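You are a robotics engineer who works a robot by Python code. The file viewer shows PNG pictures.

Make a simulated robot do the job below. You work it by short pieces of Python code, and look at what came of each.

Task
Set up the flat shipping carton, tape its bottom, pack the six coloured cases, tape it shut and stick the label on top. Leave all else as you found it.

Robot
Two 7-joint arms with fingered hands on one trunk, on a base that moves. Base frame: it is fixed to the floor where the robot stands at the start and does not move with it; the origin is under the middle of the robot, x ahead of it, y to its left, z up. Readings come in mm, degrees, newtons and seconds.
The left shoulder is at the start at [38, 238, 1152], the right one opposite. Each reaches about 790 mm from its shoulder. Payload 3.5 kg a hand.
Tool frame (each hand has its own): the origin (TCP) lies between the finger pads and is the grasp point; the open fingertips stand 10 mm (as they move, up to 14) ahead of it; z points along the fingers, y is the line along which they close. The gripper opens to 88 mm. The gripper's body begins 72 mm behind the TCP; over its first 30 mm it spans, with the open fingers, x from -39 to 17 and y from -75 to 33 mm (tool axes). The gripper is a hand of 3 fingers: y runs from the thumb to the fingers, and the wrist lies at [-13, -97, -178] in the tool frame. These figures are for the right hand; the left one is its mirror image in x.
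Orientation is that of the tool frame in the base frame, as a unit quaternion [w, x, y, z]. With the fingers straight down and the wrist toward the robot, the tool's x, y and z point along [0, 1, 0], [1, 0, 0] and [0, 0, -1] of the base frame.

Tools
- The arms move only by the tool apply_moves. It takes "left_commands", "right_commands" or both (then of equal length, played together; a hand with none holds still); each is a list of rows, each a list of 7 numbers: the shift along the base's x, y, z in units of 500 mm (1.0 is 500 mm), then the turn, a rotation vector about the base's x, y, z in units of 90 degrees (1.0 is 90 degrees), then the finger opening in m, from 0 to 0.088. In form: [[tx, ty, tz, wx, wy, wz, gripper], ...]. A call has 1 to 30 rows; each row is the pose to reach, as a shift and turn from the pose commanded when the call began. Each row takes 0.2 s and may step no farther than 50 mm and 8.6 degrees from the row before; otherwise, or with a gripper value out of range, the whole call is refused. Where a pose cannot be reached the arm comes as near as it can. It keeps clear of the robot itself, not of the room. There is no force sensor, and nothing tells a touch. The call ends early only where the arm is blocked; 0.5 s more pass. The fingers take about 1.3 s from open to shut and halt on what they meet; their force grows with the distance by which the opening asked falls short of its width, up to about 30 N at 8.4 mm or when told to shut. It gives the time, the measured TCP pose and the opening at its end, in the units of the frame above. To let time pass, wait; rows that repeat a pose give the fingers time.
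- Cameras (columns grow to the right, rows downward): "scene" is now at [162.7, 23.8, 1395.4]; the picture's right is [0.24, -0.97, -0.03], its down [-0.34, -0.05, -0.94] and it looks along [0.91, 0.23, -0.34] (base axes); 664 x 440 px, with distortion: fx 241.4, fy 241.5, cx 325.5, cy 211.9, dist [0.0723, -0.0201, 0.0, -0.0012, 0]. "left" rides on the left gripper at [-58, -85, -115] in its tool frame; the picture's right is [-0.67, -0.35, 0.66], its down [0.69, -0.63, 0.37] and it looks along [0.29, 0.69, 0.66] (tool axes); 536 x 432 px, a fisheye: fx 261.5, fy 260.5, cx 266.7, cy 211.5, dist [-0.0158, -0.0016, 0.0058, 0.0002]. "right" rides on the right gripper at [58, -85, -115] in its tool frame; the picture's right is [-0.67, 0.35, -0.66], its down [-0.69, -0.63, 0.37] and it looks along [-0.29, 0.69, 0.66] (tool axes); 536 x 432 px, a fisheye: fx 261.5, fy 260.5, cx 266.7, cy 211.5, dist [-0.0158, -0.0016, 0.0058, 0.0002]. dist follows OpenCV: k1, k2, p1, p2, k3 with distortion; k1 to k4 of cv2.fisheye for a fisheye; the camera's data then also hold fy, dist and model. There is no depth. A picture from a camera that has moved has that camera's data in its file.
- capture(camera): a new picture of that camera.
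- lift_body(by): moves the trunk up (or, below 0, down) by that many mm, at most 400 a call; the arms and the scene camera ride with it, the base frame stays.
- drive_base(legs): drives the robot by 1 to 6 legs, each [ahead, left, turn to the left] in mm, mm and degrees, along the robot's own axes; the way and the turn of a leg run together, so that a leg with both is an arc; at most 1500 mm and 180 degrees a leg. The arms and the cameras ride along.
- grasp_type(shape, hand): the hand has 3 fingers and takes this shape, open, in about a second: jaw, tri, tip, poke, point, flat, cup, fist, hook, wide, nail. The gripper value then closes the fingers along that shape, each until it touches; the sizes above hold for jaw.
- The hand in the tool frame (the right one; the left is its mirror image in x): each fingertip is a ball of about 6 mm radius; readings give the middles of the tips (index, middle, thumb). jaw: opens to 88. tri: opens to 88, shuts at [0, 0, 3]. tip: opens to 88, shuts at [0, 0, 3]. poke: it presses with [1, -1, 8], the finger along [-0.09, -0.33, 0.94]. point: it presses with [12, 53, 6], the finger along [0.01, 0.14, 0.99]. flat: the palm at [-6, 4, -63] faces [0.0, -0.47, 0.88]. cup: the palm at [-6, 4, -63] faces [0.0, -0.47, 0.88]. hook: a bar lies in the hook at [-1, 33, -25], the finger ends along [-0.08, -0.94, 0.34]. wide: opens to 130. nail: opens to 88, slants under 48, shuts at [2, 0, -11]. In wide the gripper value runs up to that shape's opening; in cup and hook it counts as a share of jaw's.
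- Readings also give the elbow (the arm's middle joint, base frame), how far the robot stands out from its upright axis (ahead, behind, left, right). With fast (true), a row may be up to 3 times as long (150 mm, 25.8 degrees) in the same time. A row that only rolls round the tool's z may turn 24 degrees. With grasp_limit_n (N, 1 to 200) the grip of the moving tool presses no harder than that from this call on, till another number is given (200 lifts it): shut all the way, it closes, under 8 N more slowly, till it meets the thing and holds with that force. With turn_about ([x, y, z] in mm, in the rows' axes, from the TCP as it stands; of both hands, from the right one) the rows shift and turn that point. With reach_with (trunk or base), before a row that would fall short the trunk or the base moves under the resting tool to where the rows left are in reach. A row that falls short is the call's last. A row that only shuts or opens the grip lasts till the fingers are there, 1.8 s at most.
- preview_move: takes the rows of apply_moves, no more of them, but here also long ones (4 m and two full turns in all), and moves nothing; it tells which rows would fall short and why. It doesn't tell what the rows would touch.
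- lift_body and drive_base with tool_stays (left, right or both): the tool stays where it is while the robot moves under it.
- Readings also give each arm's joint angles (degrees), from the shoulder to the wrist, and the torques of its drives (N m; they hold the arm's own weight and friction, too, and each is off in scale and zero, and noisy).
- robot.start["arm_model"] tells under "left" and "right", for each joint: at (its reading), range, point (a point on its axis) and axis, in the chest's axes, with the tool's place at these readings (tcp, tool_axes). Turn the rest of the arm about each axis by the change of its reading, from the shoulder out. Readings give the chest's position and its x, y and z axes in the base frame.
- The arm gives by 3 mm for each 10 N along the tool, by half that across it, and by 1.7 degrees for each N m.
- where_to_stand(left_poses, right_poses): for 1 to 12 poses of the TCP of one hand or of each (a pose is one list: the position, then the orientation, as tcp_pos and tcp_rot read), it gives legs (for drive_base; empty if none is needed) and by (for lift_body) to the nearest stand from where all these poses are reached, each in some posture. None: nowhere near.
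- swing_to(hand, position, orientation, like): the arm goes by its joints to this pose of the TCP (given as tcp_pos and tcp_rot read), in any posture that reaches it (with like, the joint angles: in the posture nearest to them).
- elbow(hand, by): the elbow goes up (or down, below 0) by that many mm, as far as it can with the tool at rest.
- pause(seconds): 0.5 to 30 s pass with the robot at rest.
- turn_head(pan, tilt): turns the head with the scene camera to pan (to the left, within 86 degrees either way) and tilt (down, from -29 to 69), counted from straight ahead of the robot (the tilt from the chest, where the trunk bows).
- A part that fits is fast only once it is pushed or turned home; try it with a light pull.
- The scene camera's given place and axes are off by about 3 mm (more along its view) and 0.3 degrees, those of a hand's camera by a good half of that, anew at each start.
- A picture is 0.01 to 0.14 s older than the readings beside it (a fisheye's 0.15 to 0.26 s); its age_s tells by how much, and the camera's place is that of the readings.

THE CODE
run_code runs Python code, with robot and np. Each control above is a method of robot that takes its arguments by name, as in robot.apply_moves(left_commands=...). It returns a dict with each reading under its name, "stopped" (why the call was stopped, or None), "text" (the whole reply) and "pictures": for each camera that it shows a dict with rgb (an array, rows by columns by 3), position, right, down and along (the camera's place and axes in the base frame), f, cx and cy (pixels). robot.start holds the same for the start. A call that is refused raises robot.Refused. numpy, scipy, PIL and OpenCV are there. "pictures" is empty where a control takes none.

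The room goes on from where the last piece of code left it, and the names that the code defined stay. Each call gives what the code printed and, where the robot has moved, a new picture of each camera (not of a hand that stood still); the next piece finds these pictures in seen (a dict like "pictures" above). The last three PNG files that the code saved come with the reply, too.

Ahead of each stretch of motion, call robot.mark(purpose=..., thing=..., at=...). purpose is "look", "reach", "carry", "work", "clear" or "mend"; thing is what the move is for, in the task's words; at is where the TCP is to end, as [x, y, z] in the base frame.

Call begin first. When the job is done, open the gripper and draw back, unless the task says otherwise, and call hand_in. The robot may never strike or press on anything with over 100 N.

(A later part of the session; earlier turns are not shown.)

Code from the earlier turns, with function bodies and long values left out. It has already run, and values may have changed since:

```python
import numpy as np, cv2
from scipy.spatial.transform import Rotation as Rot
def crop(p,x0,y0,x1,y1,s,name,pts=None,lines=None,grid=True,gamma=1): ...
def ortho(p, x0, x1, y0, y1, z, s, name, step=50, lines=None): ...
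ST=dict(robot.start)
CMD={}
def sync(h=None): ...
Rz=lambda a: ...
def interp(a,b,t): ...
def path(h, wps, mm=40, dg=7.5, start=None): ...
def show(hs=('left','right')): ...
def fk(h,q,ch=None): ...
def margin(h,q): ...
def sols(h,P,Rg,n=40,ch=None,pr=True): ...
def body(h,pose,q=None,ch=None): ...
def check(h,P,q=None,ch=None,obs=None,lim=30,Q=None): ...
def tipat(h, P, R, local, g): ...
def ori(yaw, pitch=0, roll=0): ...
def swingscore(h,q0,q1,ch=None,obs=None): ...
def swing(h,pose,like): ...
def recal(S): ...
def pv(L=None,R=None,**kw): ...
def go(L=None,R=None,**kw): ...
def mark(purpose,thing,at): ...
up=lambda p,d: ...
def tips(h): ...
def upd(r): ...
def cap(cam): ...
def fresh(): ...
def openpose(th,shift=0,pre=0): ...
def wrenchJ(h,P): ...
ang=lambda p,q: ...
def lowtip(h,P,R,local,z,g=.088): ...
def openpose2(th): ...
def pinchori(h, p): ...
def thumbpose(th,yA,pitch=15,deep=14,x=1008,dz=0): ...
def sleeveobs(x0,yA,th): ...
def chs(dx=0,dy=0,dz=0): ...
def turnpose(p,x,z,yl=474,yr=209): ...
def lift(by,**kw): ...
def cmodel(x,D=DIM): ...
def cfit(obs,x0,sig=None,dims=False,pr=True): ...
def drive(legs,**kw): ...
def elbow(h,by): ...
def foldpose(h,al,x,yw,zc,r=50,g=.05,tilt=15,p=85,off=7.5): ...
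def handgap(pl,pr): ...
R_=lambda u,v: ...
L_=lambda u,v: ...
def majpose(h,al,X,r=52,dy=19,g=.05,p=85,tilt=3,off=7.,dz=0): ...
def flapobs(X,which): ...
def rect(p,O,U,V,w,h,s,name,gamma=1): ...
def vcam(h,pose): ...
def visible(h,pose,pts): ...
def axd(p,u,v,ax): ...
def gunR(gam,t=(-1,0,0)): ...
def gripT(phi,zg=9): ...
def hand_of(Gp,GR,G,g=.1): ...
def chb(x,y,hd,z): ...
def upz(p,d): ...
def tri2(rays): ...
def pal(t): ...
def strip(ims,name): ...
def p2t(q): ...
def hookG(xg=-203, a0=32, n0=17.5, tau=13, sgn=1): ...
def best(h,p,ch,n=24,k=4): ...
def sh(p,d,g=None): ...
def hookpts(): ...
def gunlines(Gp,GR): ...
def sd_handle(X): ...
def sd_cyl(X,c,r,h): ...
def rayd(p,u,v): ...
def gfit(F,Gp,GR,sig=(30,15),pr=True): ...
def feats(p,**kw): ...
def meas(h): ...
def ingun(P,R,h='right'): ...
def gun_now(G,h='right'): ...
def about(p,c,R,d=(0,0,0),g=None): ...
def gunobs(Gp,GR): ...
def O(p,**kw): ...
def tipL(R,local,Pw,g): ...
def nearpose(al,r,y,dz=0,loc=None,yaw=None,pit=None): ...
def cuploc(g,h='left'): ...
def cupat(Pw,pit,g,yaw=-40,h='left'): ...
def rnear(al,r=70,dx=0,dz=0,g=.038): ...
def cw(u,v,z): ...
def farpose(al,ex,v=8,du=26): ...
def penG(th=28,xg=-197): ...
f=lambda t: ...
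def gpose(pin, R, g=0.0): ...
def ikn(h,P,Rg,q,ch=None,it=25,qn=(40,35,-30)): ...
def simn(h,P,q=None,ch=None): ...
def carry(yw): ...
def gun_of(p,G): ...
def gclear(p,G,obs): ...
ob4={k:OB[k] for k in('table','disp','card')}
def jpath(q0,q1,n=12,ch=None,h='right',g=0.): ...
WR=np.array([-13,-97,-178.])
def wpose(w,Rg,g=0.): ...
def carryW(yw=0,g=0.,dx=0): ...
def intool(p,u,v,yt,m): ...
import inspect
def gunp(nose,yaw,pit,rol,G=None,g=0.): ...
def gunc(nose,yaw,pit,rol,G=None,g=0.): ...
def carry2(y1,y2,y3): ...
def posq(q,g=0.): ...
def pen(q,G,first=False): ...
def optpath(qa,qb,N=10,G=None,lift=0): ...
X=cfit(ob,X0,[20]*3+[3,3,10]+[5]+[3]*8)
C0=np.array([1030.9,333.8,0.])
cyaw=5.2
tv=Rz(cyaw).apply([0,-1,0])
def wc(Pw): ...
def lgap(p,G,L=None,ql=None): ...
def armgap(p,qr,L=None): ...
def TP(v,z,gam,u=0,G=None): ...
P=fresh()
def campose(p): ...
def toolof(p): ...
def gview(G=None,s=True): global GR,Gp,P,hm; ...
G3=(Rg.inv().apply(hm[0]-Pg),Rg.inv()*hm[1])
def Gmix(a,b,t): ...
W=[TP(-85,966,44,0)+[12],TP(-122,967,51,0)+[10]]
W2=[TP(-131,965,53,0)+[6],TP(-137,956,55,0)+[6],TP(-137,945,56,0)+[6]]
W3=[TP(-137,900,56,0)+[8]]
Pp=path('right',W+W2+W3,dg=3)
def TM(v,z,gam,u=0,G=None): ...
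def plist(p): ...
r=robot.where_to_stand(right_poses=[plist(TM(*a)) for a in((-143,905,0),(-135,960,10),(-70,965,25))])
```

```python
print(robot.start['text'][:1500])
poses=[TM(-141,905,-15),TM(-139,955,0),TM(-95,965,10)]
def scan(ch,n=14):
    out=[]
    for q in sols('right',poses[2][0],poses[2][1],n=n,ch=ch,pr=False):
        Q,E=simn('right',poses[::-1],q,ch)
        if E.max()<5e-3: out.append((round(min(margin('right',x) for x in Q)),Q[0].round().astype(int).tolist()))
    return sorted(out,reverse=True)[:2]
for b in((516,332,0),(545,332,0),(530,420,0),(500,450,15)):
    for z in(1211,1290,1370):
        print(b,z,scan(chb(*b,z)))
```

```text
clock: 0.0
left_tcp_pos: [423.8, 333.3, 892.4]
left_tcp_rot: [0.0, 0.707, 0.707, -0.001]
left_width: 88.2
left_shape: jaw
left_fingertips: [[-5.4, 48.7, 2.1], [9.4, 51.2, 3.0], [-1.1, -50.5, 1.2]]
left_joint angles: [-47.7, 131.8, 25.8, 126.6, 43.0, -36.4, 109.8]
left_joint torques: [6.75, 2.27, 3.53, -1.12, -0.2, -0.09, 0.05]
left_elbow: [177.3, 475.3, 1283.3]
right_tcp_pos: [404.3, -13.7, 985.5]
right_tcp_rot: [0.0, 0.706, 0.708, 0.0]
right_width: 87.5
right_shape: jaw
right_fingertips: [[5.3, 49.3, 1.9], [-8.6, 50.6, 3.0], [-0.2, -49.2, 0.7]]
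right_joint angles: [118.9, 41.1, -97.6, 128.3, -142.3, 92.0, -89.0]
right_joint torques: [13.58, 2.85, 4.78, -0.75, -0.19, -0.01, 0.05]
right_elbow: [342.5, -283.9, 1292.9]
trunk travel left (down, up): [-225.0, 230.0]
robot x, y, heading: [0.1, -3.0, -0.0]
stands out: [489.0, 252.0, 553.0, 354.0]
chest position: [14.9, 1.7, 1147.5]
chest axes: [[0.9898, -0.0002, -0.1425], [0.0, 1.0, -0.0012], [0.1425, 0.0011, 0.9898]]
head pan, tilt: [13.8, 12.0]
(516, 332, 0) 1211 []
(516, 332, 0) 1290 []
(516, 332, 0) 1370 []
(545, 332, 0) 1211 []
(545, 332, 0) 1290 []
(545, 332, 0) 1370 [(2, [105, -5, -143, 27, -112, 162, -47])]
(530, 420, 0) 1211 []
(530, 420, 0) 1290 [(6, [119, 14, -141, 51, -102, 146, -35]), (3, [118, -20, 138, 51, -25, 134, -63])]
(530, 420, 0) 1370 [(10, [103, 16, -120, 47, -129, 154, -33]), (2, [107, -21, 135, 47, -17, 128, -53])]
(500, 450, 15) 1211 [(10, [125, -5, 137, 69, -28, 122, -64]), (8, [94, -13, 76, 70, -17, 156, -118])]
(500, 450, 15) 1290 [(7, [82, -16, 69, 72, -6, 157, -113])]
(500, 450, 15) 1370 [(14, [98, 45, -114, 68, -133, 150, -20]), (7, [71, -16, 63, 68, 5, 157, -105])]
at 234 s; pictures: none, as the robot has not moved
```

```python
def TMf(phi,v,z,gam,c=None):
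    c=C0 if c is None else np.array([c[0],c[1],0.]); R=Rz(cyaw+phi); return hand_of(c+R.apply([0,v,z]),gunR(gam,R.apply([0,1,0])),G3,0.)
for z in(1211,1330):
  for phi in(-90,-60,-40,30,45,60,90):
    poses=[TMf(phi,-141,905,-10),TMf(phi,-139,955,0),TMf(phi,-95,965,12)]
    print(z,phi,scan(chb(516,332,0,z),16))
```

```text
1211 -90 [(7, [123, 24, -132, 55, -119, -122, -27]), (2, [102, 30, -82, 56, -159, -123, -2])]
1211 -60 []
1211 -40 []
1211 30 []
1211 45 []
1211 60 []
1211 90 []
1330 -90 [(33, [78, 21, -52, 56, -105, 131, 91]), (2, [99, 26, -101, 56, -160, -109, -26])]
1330 -60 []
1330 -40 []
1330 30 []
1330 45 []
1330 60 []
1330 90 []
at 234 s; pictures: none, as the robot has not moved
```

```python
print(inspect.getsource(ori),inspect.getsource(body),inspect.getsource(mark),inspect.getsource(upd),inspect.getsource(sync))
ql=np.array(ST['left_joint angles'])
def TW(yaw,z=950,c=None): c=C0 if c is None else c; return [np.array([c[0],c[1],z]),ori(yaw,0),.13]
Q,E=simn('left',path('left',[TW(-34,1000)])); q0=Q[-1]; print(q0.round(),E.max())
for sg in(1,-1):
    q=q0
    for yw in range(-34,-34+sg*190,sg*15):
        q,e=ikn('left',TW(yw)[0],TW(yw)[1],q); print(yw,q.round(),round(e,3),fk('left',q)[2][3].round())
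        if e>.05: break
```

```text
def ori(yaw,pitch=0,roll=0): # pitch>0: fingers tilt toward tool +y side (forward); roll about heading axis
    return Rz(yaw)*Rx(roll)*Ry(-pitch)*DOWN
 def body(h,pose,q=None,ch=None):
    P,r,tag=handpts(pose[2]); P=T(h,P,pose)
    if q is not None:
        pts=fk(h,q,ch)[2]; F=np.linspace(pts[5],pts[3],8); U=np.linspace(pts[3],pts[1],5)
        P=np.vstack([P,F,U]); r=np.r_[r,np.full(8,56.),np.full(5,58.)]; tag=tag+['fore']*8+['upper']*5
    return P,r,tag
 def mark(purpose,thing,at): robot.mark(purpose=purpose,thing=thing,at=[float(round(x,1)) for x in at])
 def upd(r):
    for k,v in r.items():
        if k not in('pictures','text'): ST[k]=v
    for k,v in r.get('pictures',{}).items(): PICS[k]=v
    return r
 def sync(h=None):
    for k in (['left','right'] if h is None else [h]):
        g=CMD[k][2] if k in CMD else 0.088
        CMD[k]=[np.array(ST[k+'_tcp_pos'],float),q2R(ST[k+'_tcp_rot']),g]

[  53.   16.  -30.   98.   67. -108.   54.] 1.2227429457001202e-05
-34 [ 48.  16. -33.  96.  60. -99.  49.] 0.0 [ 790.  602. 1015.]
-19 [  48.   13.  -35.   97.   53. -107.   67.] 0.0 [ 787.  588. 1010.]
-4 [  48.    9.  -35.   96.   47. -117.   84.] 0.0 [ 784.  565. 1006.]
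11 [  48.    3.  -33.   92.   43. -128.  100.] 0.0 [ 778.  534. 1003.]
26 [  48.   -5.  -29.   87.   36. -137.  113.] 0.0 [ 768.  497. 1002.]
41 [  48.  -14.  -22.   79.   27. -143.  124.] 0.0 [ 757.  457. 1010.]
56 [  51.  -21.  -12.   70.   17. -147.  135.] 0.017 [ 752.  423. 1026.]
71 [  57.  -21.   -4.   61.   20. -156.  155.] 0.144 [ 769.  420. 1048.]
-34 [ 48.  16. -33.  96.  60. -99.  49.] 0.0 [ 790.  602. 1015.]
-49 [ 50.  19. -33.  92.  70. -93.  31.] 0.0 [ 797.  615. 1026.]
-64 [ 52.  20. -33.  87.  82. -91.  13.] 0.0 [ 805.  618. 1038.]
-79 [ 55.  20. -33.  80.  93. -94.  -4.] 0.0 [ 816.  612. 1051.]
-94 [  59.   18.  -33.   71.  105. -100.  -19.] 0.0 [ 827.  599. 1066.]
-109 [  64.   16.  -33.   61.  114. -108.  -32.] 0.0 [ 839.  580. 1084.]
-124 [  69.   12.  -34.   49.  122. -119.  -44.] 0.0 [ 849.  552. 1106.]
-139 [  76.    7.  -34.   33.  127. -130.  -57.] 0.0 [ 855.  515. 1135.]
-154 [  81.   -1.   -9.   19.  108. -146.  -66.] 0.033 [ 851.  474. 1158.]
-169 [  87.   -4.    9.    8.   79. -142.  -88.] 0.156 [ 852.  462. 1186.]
at 234 s; pictures: none, as the robot has not moved
```

```python
R0=CMD['right']; pin=R0[0]
ax=Rz(cyaw).apply([1,0,0])
Rw=about(R0,pin,Rot.from_rotvec(ax*np.radians(-25)),(0,10,95))
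print('gun gamma by hand',np.degrees(np.arcsin(gun_of(Rw,G3)[1].apply([0,1,0])[2])))
Lup=sh(CMD['left'],[15,-5,70]); Lup=[Lup[0],Rot.from_rotvec((ori(-20,10)*Lup[1].inv()).as_rotvec()*.5)*Lup[1],Lup[2]]
mark('mend','tape leg missing on one end wall',Lup[0])
r=go(L=path('left',[upz(CMD['left'],15),Lup],mm=20),R=path('right',[about(R0,pin,Rot.from_rotvec(ax*np.radians(-4)),(0,0,35)),Rw],mm=25,dg=6))
r=upd(robot.grasp_type(shape='wide',hand='left')); CMD['left'][2]=.13
print(ST['left_fingertips'],ST['left_width'],ST['right_fingertips'])
P=fresh(); crop(P['scene'],250,120,520,330,4,'/tmp/a.png',gamma=.8)
```

```text
gun gamma by hand 27.999999999999986
left pos [932.3 370.6 989.9] err [-1.  -0.8  0.1] [ 0.2 -0.1 -0.3] w 41.3 q [  27.8   14.1  -29.5  131.2   49.2 -114.3   59.9] elbow [705.4 621.4 944.6]
right pos [1051.6   77.5 1214.1] err [-1.2 -2.6 -1.5] [ 0.1  0.1 -0.1] w 22.0 q [ 50.4  63.9 -11.2  84.5 138.7 -81.1  43.7] elbow [ 741.2 -142.6 1156.5]
base [516.6, 332.4, 0.1] chest [514.1, 331.7, 1209.7] t 236.6
[[-6.1, 71.1, -12.3], [9.2, 70.7, -11.6], [-3.5, -65.4, -8.8]] 109.0 [[5.1, 13.3, 2.5], [-11.5, 19.0, 2.2], [-0.7, -20.1, 2.1]]
at 238 s; pictures: scene, right, left, a.png
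```

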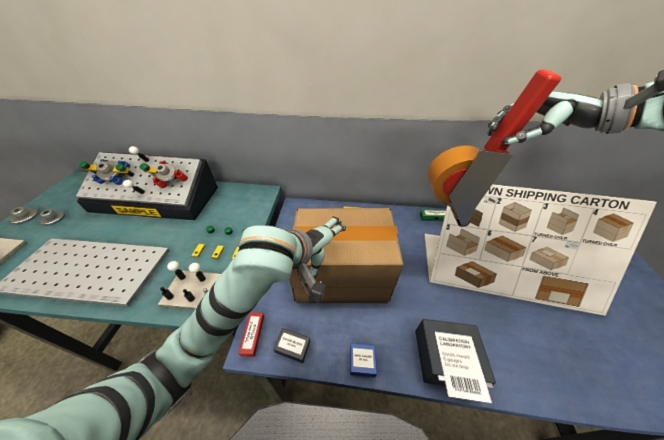

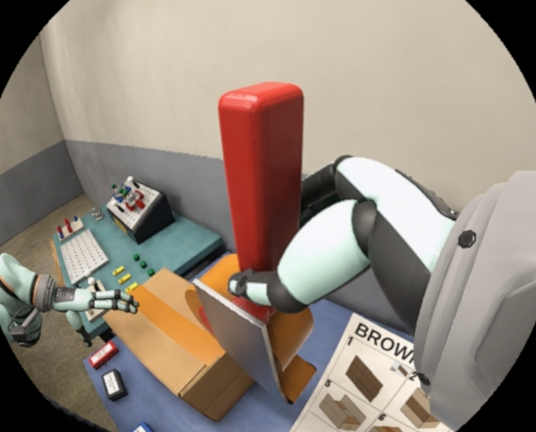

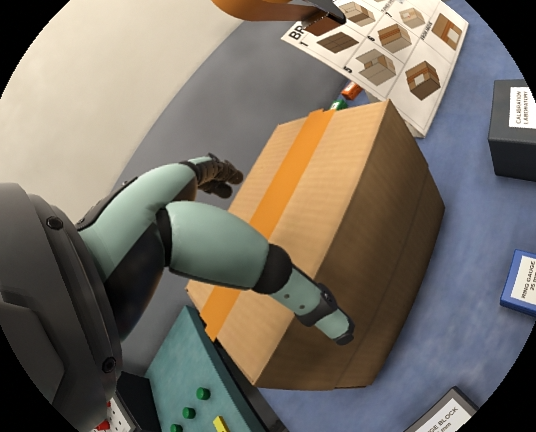

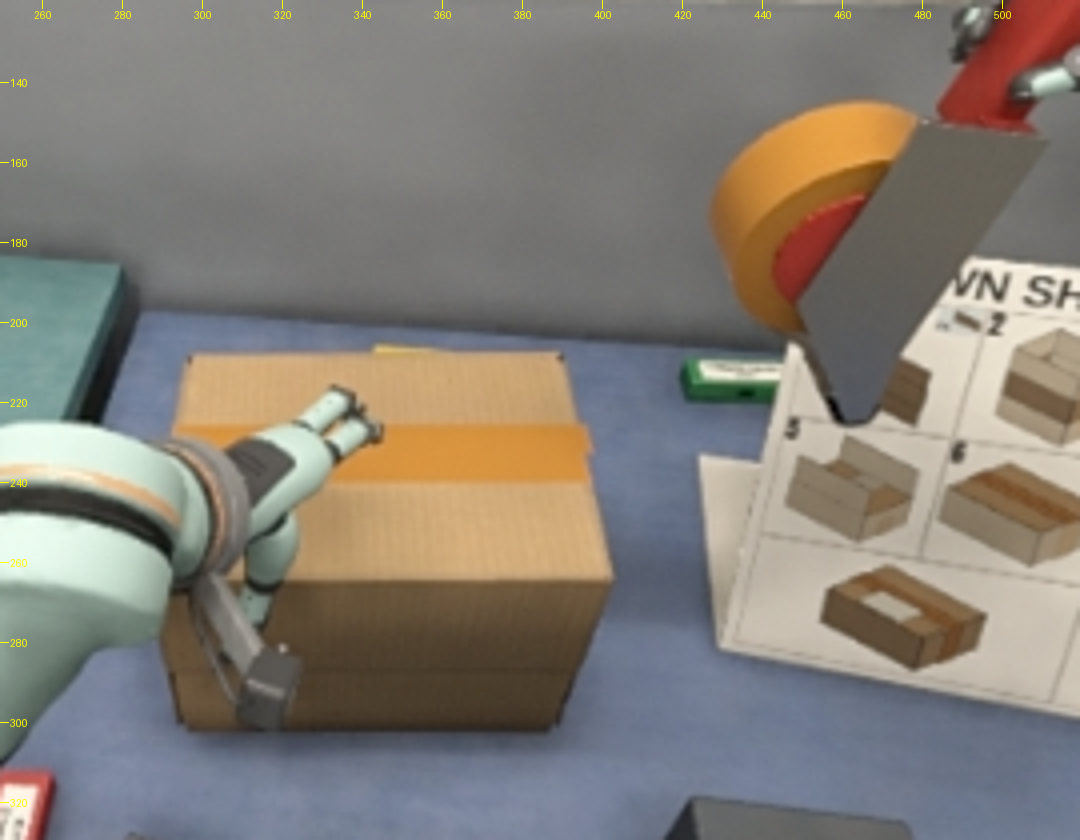

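```python
Pa=path('left',[[np.array([985,350,1000.]),ori(5,8),.13],TW(40,964)],mm=35,dg=7)
Pb=path('left',[TW(40,947),TW(-20,947),TW(-80,947),TW(-135,947)],dg=7,start=Pa[-1])
print(pv(L=Pa+Pb))
Q=check('left',Pa,obs=dict(carton=ob4['carton']),lim=50)
mark('reach','carton',Pa[-1][0])
r=go(L=Pa); print(ST['left_fingertips'],wc(tips('left')).round(1))
```

```text
every row is in reach
left fingertips at the last pose, as now bent (base frame): [[978.0, 289.0, 959.0], [987.0, 277.0, 958.0], [1080.0, 385.0, 957.0]]
left n 11 ik err 0.0 @ 10 margin 3 qend [  47.  -20.  -15.   81.   14. -139.  112.]
  clear: {'carton': (-2, 'mid', 10)}
left pos [1032.5  334.7  964.5] err [1.6 0.9 0.5] [ 0.2  0.2 -0.3] w 129.5 q [  52.2   -7.3  -28.4   82.1   48.1 -155.8  138.5] elbow [ 779.7  484.  1022.5]
base [516.6, 332.4, 0.1] chest [515.0, 329.9, 1211.0] t 240.3
[[-5.3, 70.0, -11.5], [9.2, 70.7, -11.6], [0.3, -69.7, -13.2]] [[ 62.4  36.  976. ]
 [ 54.8  48.3 976.1]
 [-55.9 -38.5 977.7]]
at 240 s; pictures: scene, left
```

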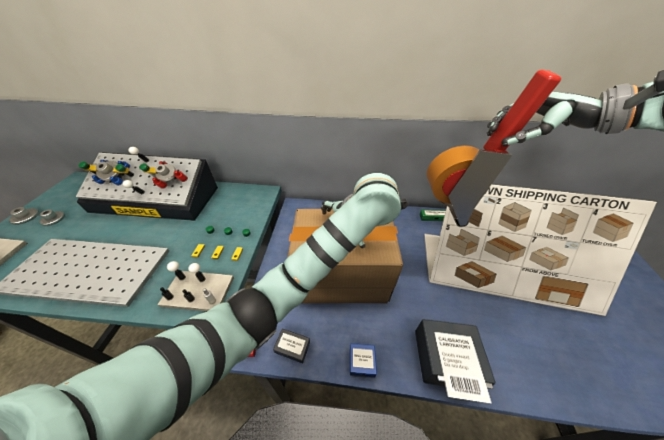

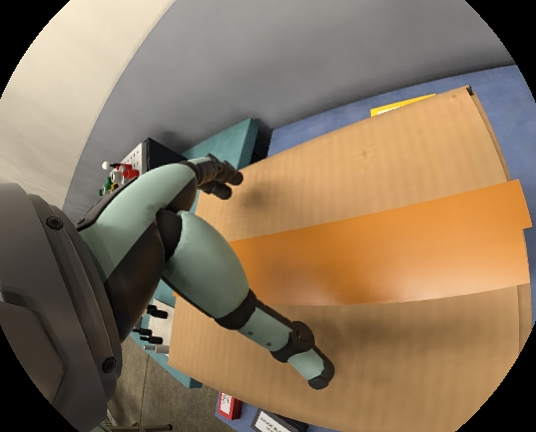

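```python
def TW(yaw,z=945,c=None): c=C0 if c is None else c; return [np.array([c[0],c[1],z]),ori(yaw,.7),.13]
mark('mend','carton',TW(-135)[0])
r=go(L=path('left',[TW(40,944.5)+[7],TW(-5,944.5)],dg=5))
print(ST['left_fingertips'],wc(tips('left')).round(1))
```

```text
left pos [1032.1  334.5  946.9] err [1.2 0.7 2.4] [ 0.  -0.1  0.4] w 130.0 q [  56.6   20.   -49.2   96.9   57.1 -110.5   96. ] elbow [ 819.7  610.  1047.7]
base [516.7, 332.4, 0.1] chest [512.6, 331.8, 1212.0] t 243.2
[[-5.3, 70.0, -11.5], [9.7, 71.5, -10.7], [0.0, -70.5, -13.6]] [[ 69.2 -16.6 959.4]
 [ 73.2  -2.  958.6]
 [-68.4  12.6 959.5]]
at 243 s; pictures: scene, left
```

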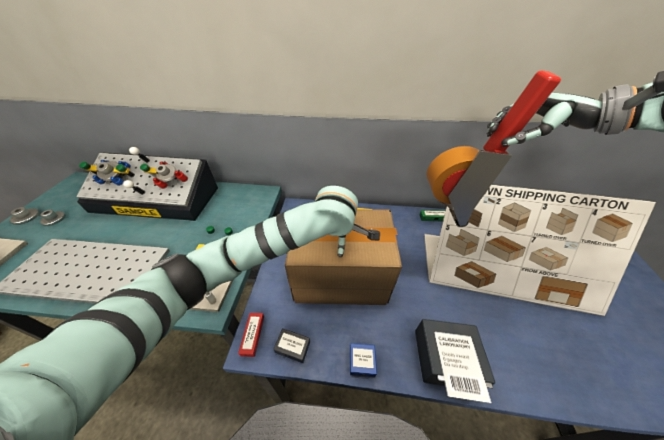

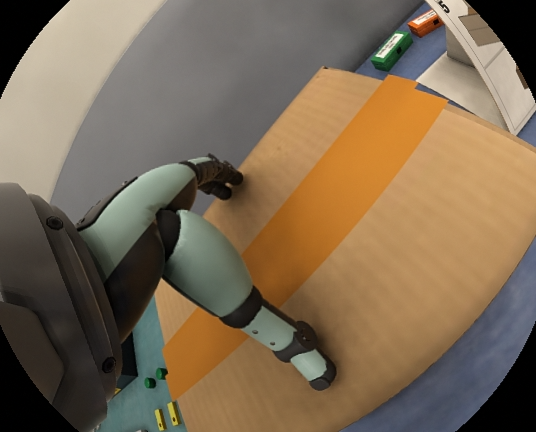

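```python
P=fresh()
top=[cw(u,v,955.5) for u,v in((-91.7,131.5),(91.7,131.5),(91.7,-131.5),(-91.7,-131.5),(-91.7,131.5))]
bot=[cw(u,v,761) for u,v in((-91.7,128),(-91.7,-128))]
crop(P['scene'],270,190,420,315,7,'/tmp/a.png',gamma=.8,lines=[top,bot])
crop(P['right'],60,240,320,432,4,'/tmp/b.png',gamma=.8,lines=[top,bot])
print(ST['left_joint torques'])
```

```text
[9.09, 1.96, 2.34, 1.55, 0.35, 0.02, -0.3]
at 243 s; pictures: a.png, b.png
```

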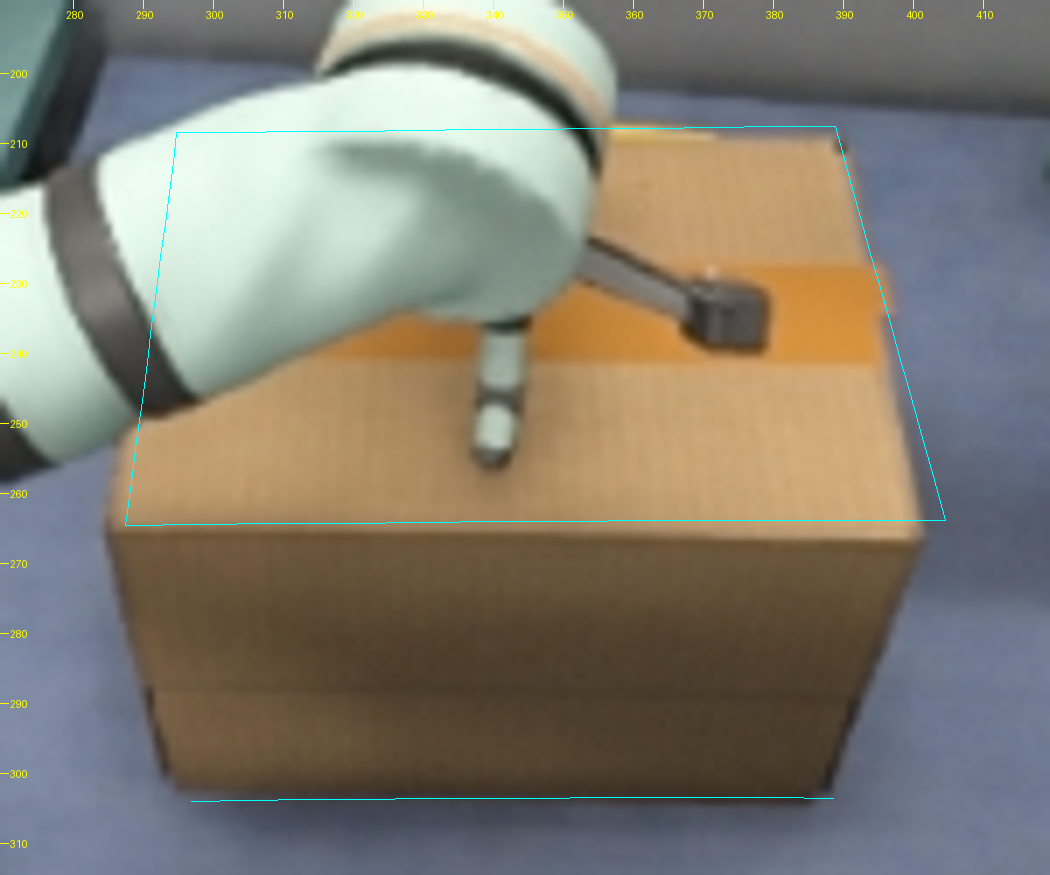

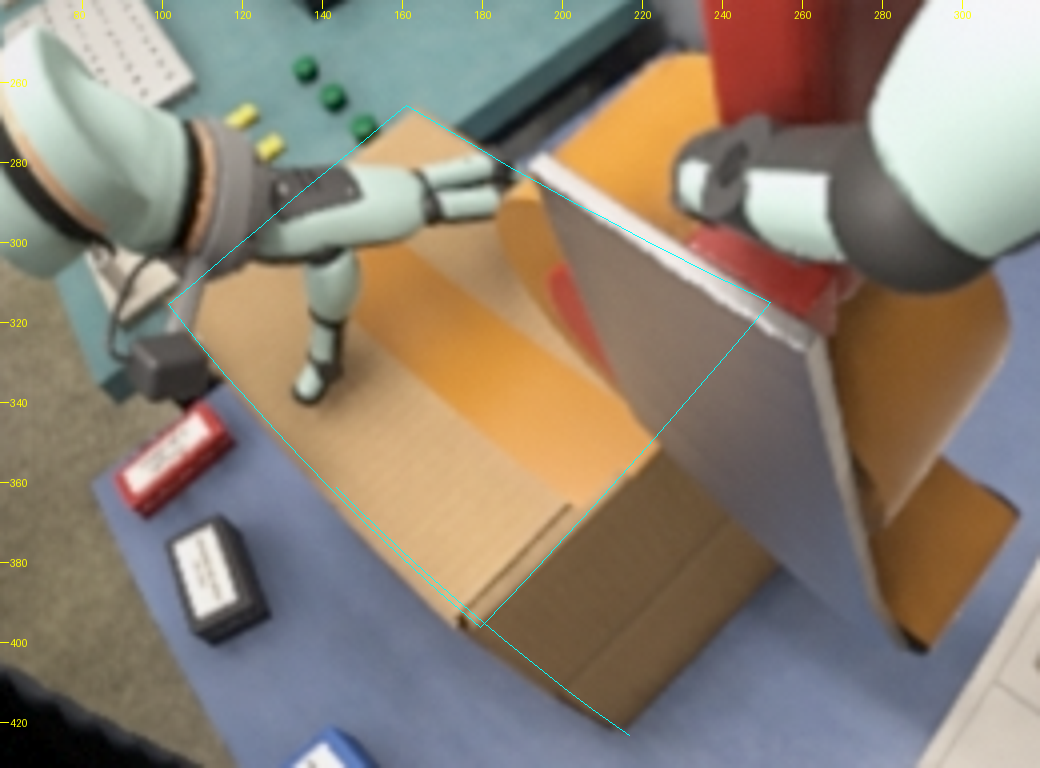

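```python
def TE(phi,z=946,off=0,v=-112,c=None):
    c=C0 if c is None else np.array([c[0],c[1],0.]); R=Rz(cyaw+phi); return [c+R.apply([0,v,z]),ori(cyaw+phi+off,.7),.13]
for off in(0,20):
    q=np.array(ST['left_joint angles'])
    for ph in range(0,-181,-15):
        p=TE(ph,off=off); q,e=ikn('left',p[0],p[1],q); print(off,ph,p[0].round(),q.round(),round(e,3))
    Pp=path('left',[upz(CMD['left'],20),TE(0,965,off),TE(0,946,off)]+[TE(ph,946,off) for ph in range(-15,-181,-15)]); print(len(Pp),pv(L=Pp))
```

```text
0 0 [1041.  222.  946.] [  68.   -1.  -52.   70.   51. -110.  107.] 0.0
0 -15 [1012.  223.  946.] [  64.    5.  -54.   82.   53. -106.   96.] 0.0
0 -30 [984. 232. 946.] [  61.   11.  -55.   93.   56. -100.   82.] 0.0
0 -45 [959. 248. 946.] [ 58.  17. -55. 101.  61. -93.  67.] 0.0
0 -60 [939. 269. 946.] [ 55.  23. -53. 106.  68. -86.  49.] 0.0
0 -75 [926. 295. 946.] [ 54.  29. -51. 108.  80. -82.  28.] 0.0
0 -90 [919. 324. 946.] [ 53.  33. -49. 107.  94. -82.   7.] 0.0
0 -105 [921. 353. 946.] [ 53.  35. -47. 102. 109. -87. -12.] 0.0
0 -120 [929. 381. 946.] [ 55.  36. -46.  95. 123. -98. -27.] 0.0
0 -135 [945. 405. 946.] [  59.   35.  -47.   85.  135. -110.  -40.] 0.0
0 -150 [966. 425. 946.] [  65.   33.  -51.   73.  146. -123.  -52.] 0.0
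0 -165 [992. 439. 946.] [  73.   29.  -59.   58.  155. -135.  -65.] 0.0
0 -180 [1021.  445.  946.] [  80.   20.  -65.   38.  162. -150.  -78.] 0.007
29 every row is in reach
left fingertips at the last pose, as now bent (base frame): [[951.0, 444.0, 959.0], [951.0, 429.0, 958.0], [1092.0, 452.0, 958.0]]
20 0 [1041.  222.  946.] [  70.   -9.  -48.   58.   51. -123.  128.] 0.0
20 -15 [1012.  223.  946.] [  64.   -2.  -52.   75.   53. -122.  118.] 0.0
20 -30 [984. 232. 946.] [  61.    5.  -55.   89.   55. -117.  107.] 0.0
20 -45 [959. 248. 946.] [  58.   13.  -56.  100.   57. -109.   93.] 0.0
20 -60 [939. 269. 946.] [  55.   20.  -56.  108.   60. -100.   77.] 0.0
20 -75 [926. 295. 946.] [ 53.  28. -54. 113.  67. -90.  57.] 0.0
20 -90 [919. 324. 946.] [ 51.  34. -51. 114.  77. -82.  35.] 0.0
20 -105 [921. 353. 946.] [ 51.  38. -48. 111.  92. -80.  11.] 0.0
20 -120 [929. 381. 946.] [ 51.  40. -46. 104. 108. -84. -11.] 0.0
20 -135 [945. 405. 946.] [ 54.  40. -45.  94. 123. -95. -28.] 0.0
20 -150 [966. 425. 946.] [  58.   37.  -46.   82.  135. -109.  -41.] 0.0
20 -165 [992. 439. 946.] [  65.   32.  -49.   66.  145. -124.  -53.] 0.0
20 -180 [1021.  445.  946.] [  74.   25.  -55.   46.  153. -138.  -66.] 0.0
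31 every row is in reach
left fingertips at the last pose, as now bent (base frame): [[956.0, 420.0, 959.0], [961.0, 406.0, 958.0], [1086.0, 475.0, 958.0]]
at 243 s; pictures: scene
```

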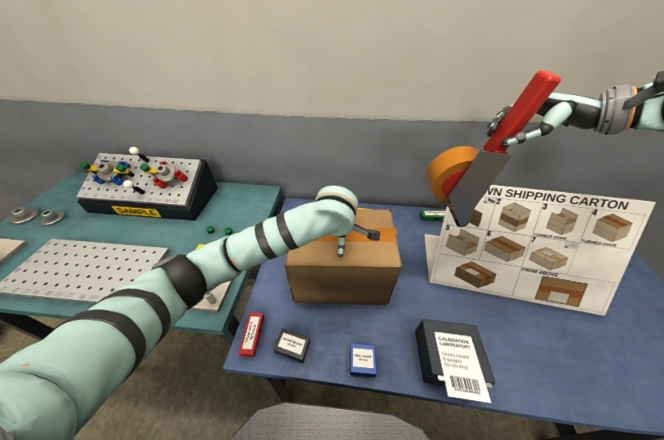

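```python
def Grot(G,deg):  # gun turned by deg about its z through the pinch
    pv_=np.array([-197,42,0.]); R=Rz(-deg); return (pv_+R.apply(G[0]-pv_),R*G[1])
Goff=Grot(G3,-27)
print(wc(gun_of(CMD['right'],Goff)[0]).round(), lgap(CMD['right'],Goff,TE(0,946,0,-108),np.array([68,-1,-52,70,51,-110,107.])))
Pp=path('left',[upz(CMD['left'],14)+[8],TE(0,961,0,-108)+[30],TE(0,946,0,-108)+[6]]+[TE(ph,946,0,-108) for ph in(-5,-11,-18,-25,-32,-39,-45)])
mark('mend','carton',TE(-180,946,0,-108)[0])
r=go(L=Pp); print(ST['left_fingertips'],wc(tips('left')).round(1))
```

```text
[   1. -293. 1014.] (46, 'cam', [-106.0, 60.0, 0.0])
left pos [961.3 252.3 947.7] err [-0.5  1.5  1.7] [ 0.3  0.3 -0.2] w 129.6 q [ 59.3  18.5 -55.9 101.5  62.3 -93.   67.9] elbow [ 825.7  595.6 1057.8]
base [516.6, 332.4, 0.1] chest [513.7, 332.7, 1211.2] t 246.8
[[-5.3, 70.0, -11.5], [9.7, 71.5, -10.7], [0.0, -70.5, -13.6]] [[ -31.2 -128.3  959.5]
 [ -19.5 -118.8  958.7]
 [-126.4  -24.7  961. ]]
at 247 s; pictures: scene, left
```

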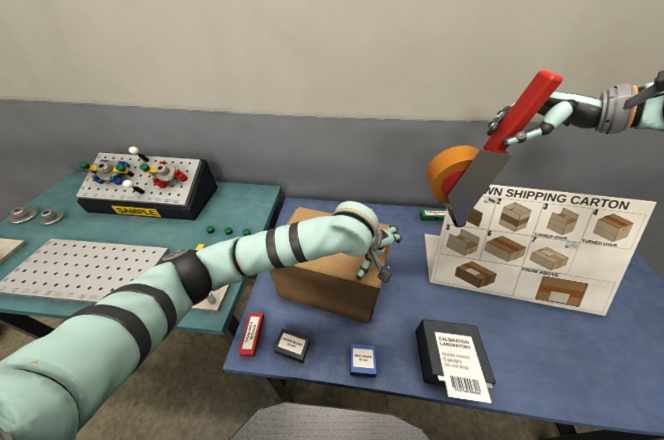

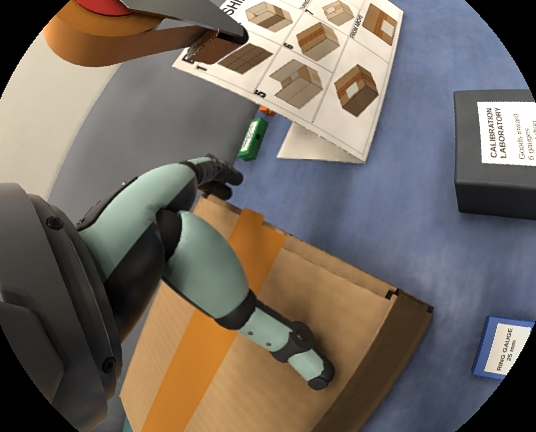

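```python
P=fresh()
crop(P['scene'],260,190,420,330,7,'/tmp/a.png',gamma=.8)
crop(P['right'],60,240,320,432,4,'/tmp/b.png',gamma=.8)
crop(P['left'],170,170,450,432,4,'/tmp/c.png',gamma=.8)
```

```text
at 247 s; pictures: a.png, b.png, c.png
```

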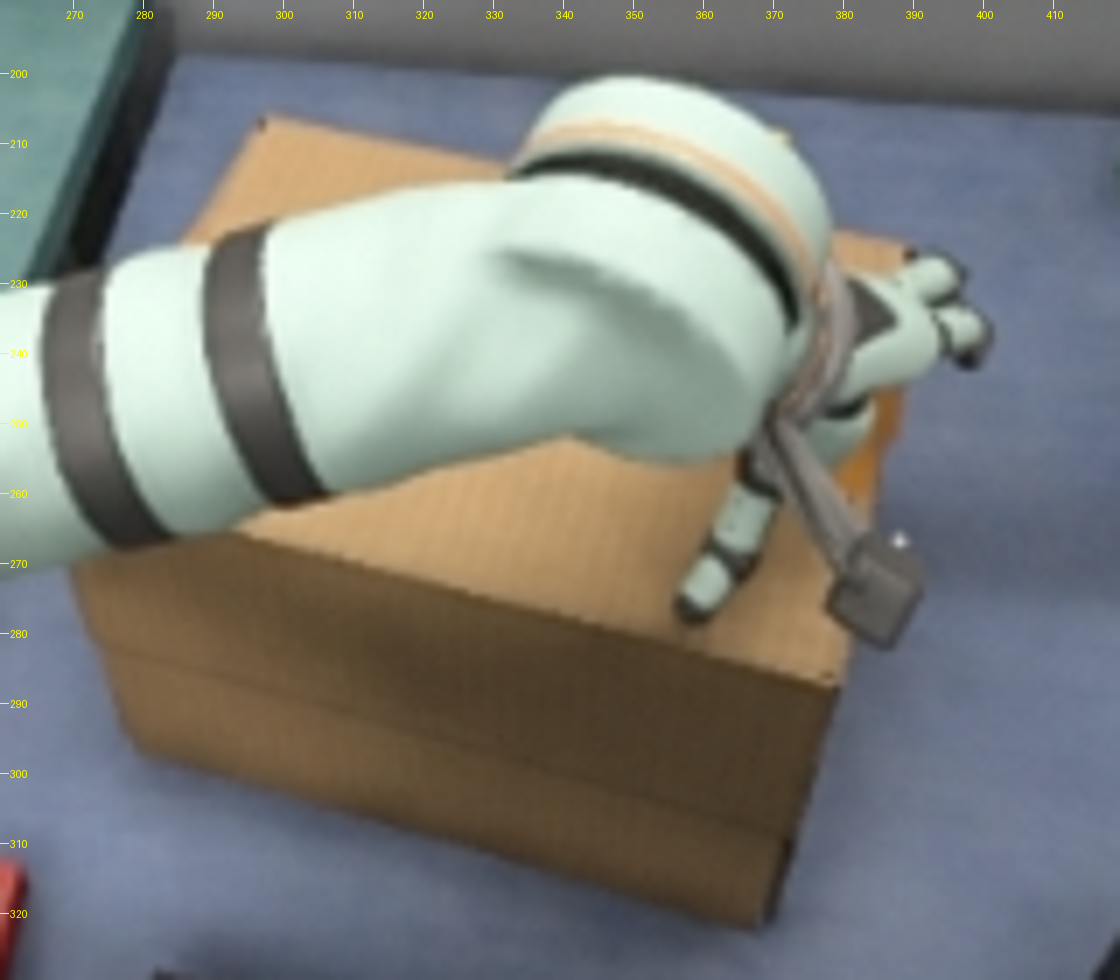

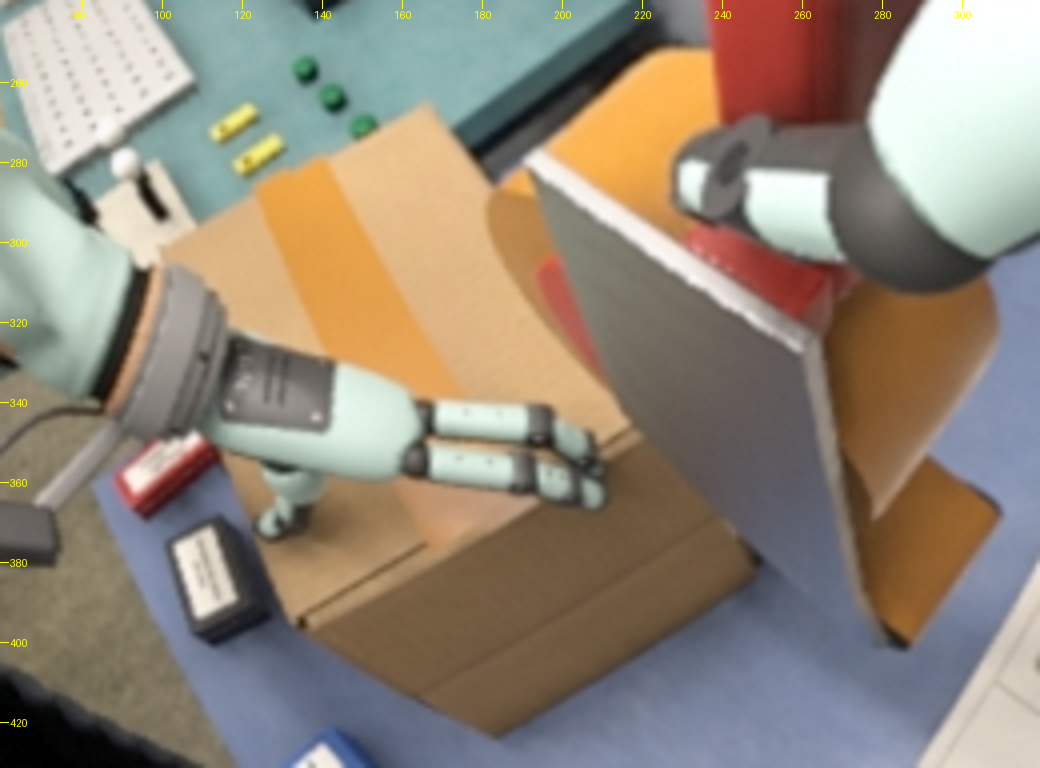

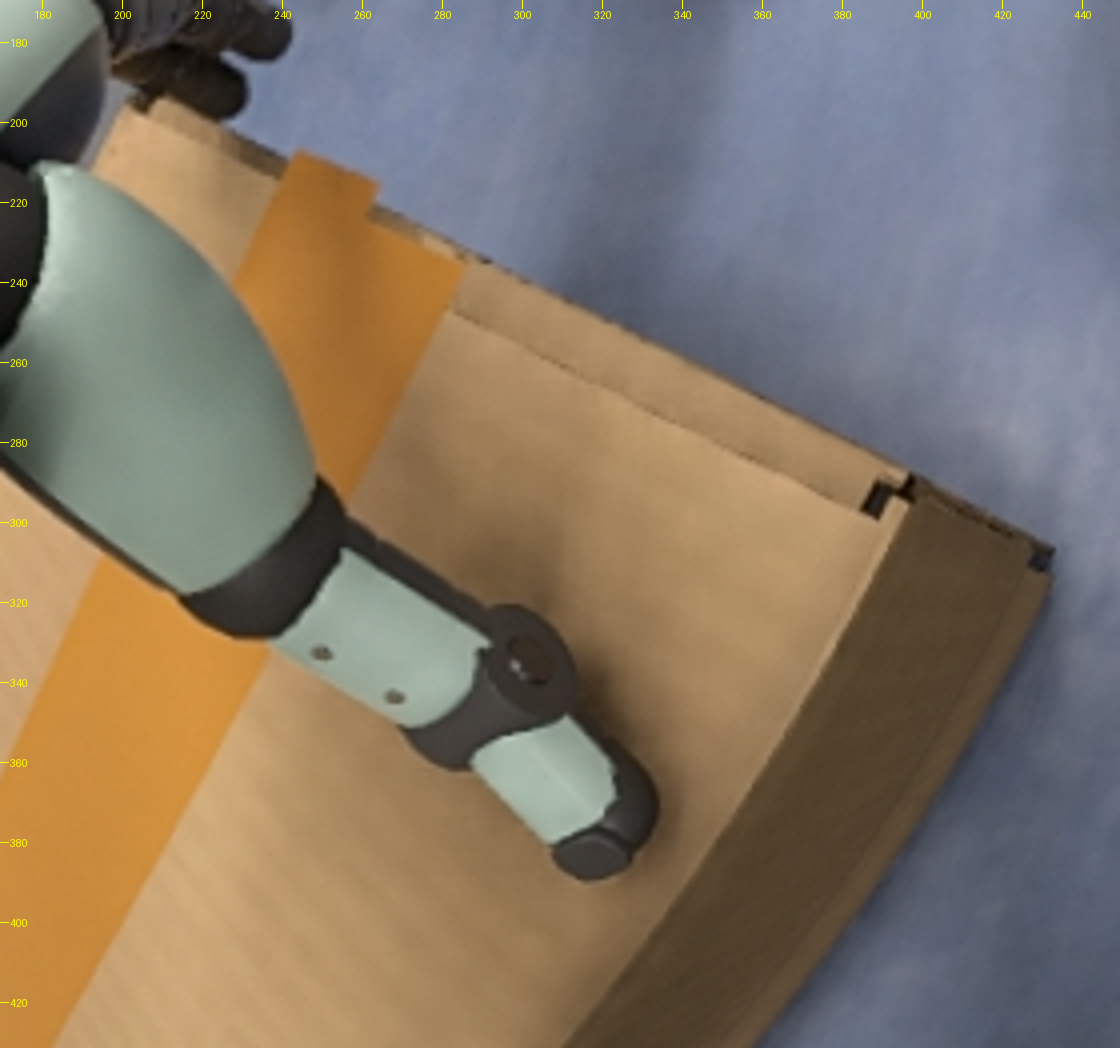

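```python
X0=X.copy(); X0[:2]=[1010,345]; X0[5]=-15
ob=O(P['scene'],Fulc=(297,207.5),Furc=(388.5,225.5),Nurc=(377,286.5),Ndr=(367.5,322.5),Ndl=(279,297))
ob+=O(P['right'],Nurc=(134,394),Rdn=(184,424),Rdf=(248.5,382),Fulc=(166.5,266),Nulc=(100.5,301))
ob+=O(P['left'],Nurc=(389,299),Furc=(204,197.5),Ndrc=(427,311))
X=cfit(ob,X0,[40]*3+[3,3,20]+[5]+[3]*8)
Pc,_=cmodel(X)
for k in('Nulc','Nurc','Fulc','Furc','Runw','Rufw'): print(k,Pc[k].round(1))
print(tips('left').round(1))
```

```text
pos [1004.9  361.7  899.2] rot [  0.6   0.  -10.9] skew -2.0 flaps [89.8 90.3 90.  90.   2.8  0.   0.5 -2.1]
res {'Fulcs': 1.5, 'Furcs': 0.3, 'Nurcs': 1.2, 'Ndrs': 0.4, 'Ndls': 0.4, 'Nurcr': 2.2, 'Rdnr': 2.3, 'Rdfr': 2.6, 'Fulcr': 0.8, 'Nulcr': 1.8, 'Nurcl': 0.8, 'Furcl': 5.7, 'Ndrcl': 6.5}
Nulc [939.7 505.9 952.1]
Nurc [891.7 257.5 949.5]
Fulc [1118.1  464.8  951.9]
Furc [1070.1  216.4  949.2]
Runw [891.2 254.6 946.4]
Rufw [1069.5  213.5  946.2]
[[1011.4  203.2  959.5]
 [1022.2  213.7  958.7]
 [ 907.3  297.7  961. ]]
at 247 s; pictures: none, as the robot has not moved
```

```python
X0=X.copy(); X0[2]=903.5; X0[3:5]=0
X=cfit(ob,X0,[40,40,1]+[1,1,20]+[5]+[3]*4+[6]*4)
ortho(P['scene'],740,1000,220,620,787,3,'/tmp/a.png',20)
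```

```text
pos [1003.2  361.7  902.4] rot [  0.5   0.2 -10.9] skew -2.2 flaps [89.8 90.3 90.  90.   3.4  0.   0.5 -2.7]
res {'Fulcs': 1.4, 'Furcs': 0.6, 'Nurcs': 1.0, 'Ndrs': 0.2, 'Ndls': 0.2, 'Nurcr': 4.0, 'Rdnr': 3.5, 'Rdfr': 3.4, 'Fulcr': 1.4, 'Nulcr': 2.6, 'Nurcl': 0.2, 'Furcl': 6.1, 'Ndrcl': 5.1}
at 247 s; pictures: a.png
```

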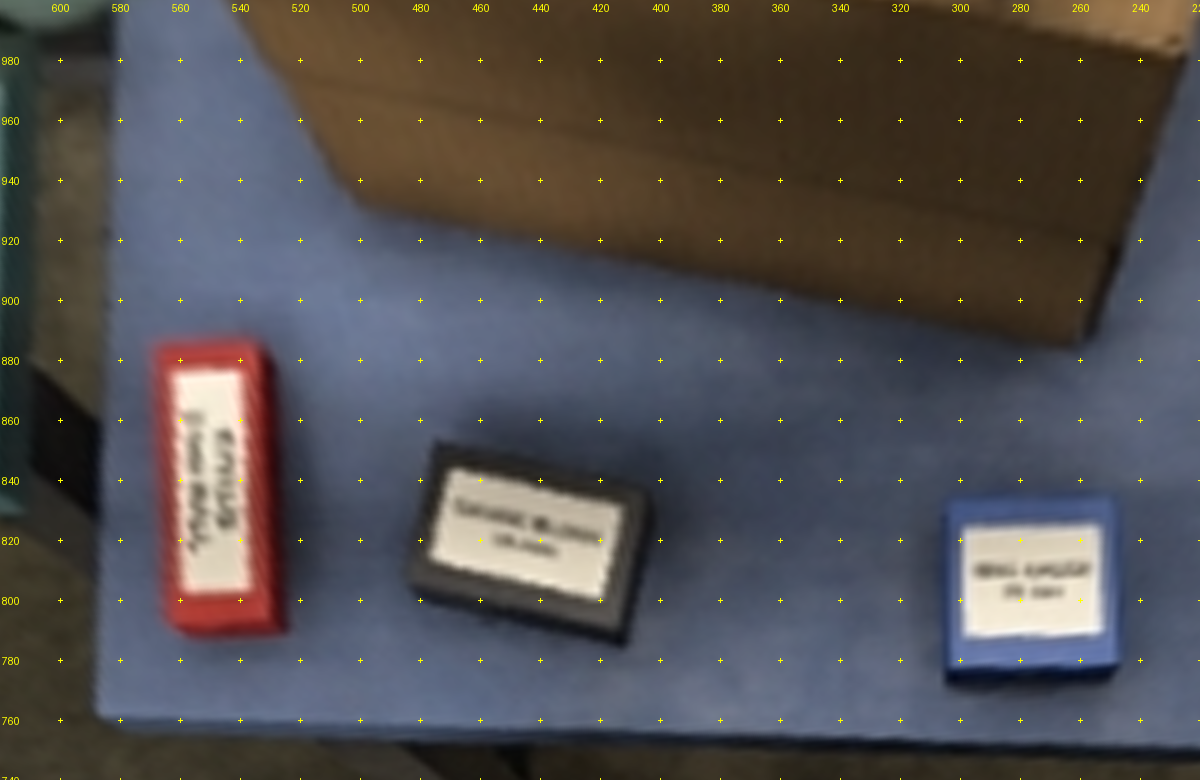

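```python
def TS(c,yaw,z=957.5):
    R=Rz(yaw); Ro=ori(yaw+15,8); Pf=np.array([c[0],c[1],0.])+R.apply([66,-108,z]); return [Pf-Ro.apply([2.2,70.7,-11.2]),Ro,.13]
ca=np.array([1004,361.7]); cb=np.array([1028,340.]); ya=-10.9
def TSs(yaw): t=min(1,(ya-yaw)/90); return TS(ca+(cb-ca)*t,yaw)
p=TS(ca,ya); print('thumb',Rz(-ya).apply(p[0]+p[1].apply([0,-70.5,-13.6])-[*ca,0]).round(1))
Pa=path('left',[upz(CMD['left'],16)+[8],upz(p,28)+[25],upz(p,8)+[12],p+[5]],dg=7)
Pb=[TSs(y) for y in np.r_[ya-2,ya-6,np.arange(ya-12,-175,-6.5),-175]]
print(len(Pa),len(Pb),pv(L=Pa+Pb))
print(min(lgap(CMD['right'],Goff,x,q)[0] for x,q in zip(Pa+Pb,simn('left',Pa+Pb)[0])))
r=go(L=Pa+Pb[:9]); print(ST['left_fingertips'],tips('left').round(1))
```

```text
thumb [ -68.8 -146.4  940.2]
13 27 every row is in reach
left fingertips at the last pose, as now bent (base frame): [[952.0, 449.0, 958.0], [956.0, 434.0, 958.0], [1085.0, 492.0, 940.0]]
91
left pos [906.  287.6 936.5] err [ 1.  -1.2 -0.1] [-0.3 -0.   0.2] w 129.6 q [ 58.   33.7 -67.1 121.   51.6 -79.1  72.7] elbow [ 815.   671.6 1073.9]
base [516.6, 332.4, 0.1] chest [513.5, 333.2, 1211.5] t 251.7
[[-5.3, 70.0, -11.5], [9.7, 71.5, -10.7], [0.5, -70.5, -13.6]] [[948.6 234.8 957.9]
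 [960.6 243.9 957.3]
 [857.2 340.2 939.9]]
at 252 s; pictures: scene, left
```

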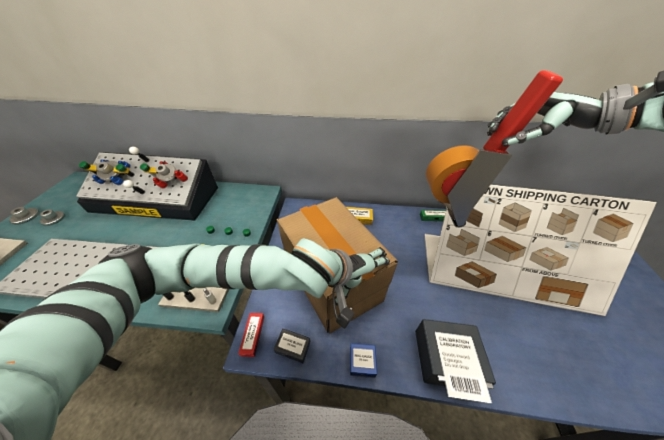

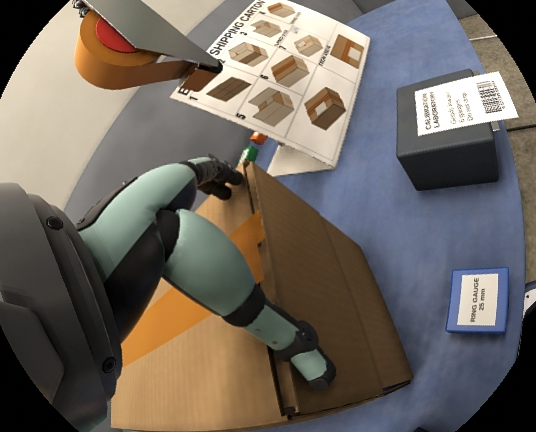

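```python
P=fresh()
def clines(c,yaw,z1=955.5,z0=761):
    R=Rz(yaw); f=lambda u,v,z:np.array([c[0],c[1],0.])+R.apply([u,v,z])
    return [[f(u,v,z1) for u,v in((-92,131),(92,131),(92,-131),(-92,-131),(-92,131))]]+[[f(u,v,z1),f(u,v,z0)] for u in(-92,92) for v in(-131,131)]
yy=np.r_[ya-2,ya-6,np.arange(ya-12,-175,-6.5)][8]; cc=ca+(cb-ca)*min(1,(ya-yy)/90); print(yy,cc)
crop(P['scene'],260,180,420,340,6,'/tmp/a.png',gamma=.8,lines=clines(cc,yy))
crop(P['left'],100,130,450,432,3,'/tmp/c.png',gamma=.7,lines=clines(cc,yy))
```

```text
-61.9 [1017.6  349.4]
at 252 s; pictures: a.png, c.png
```

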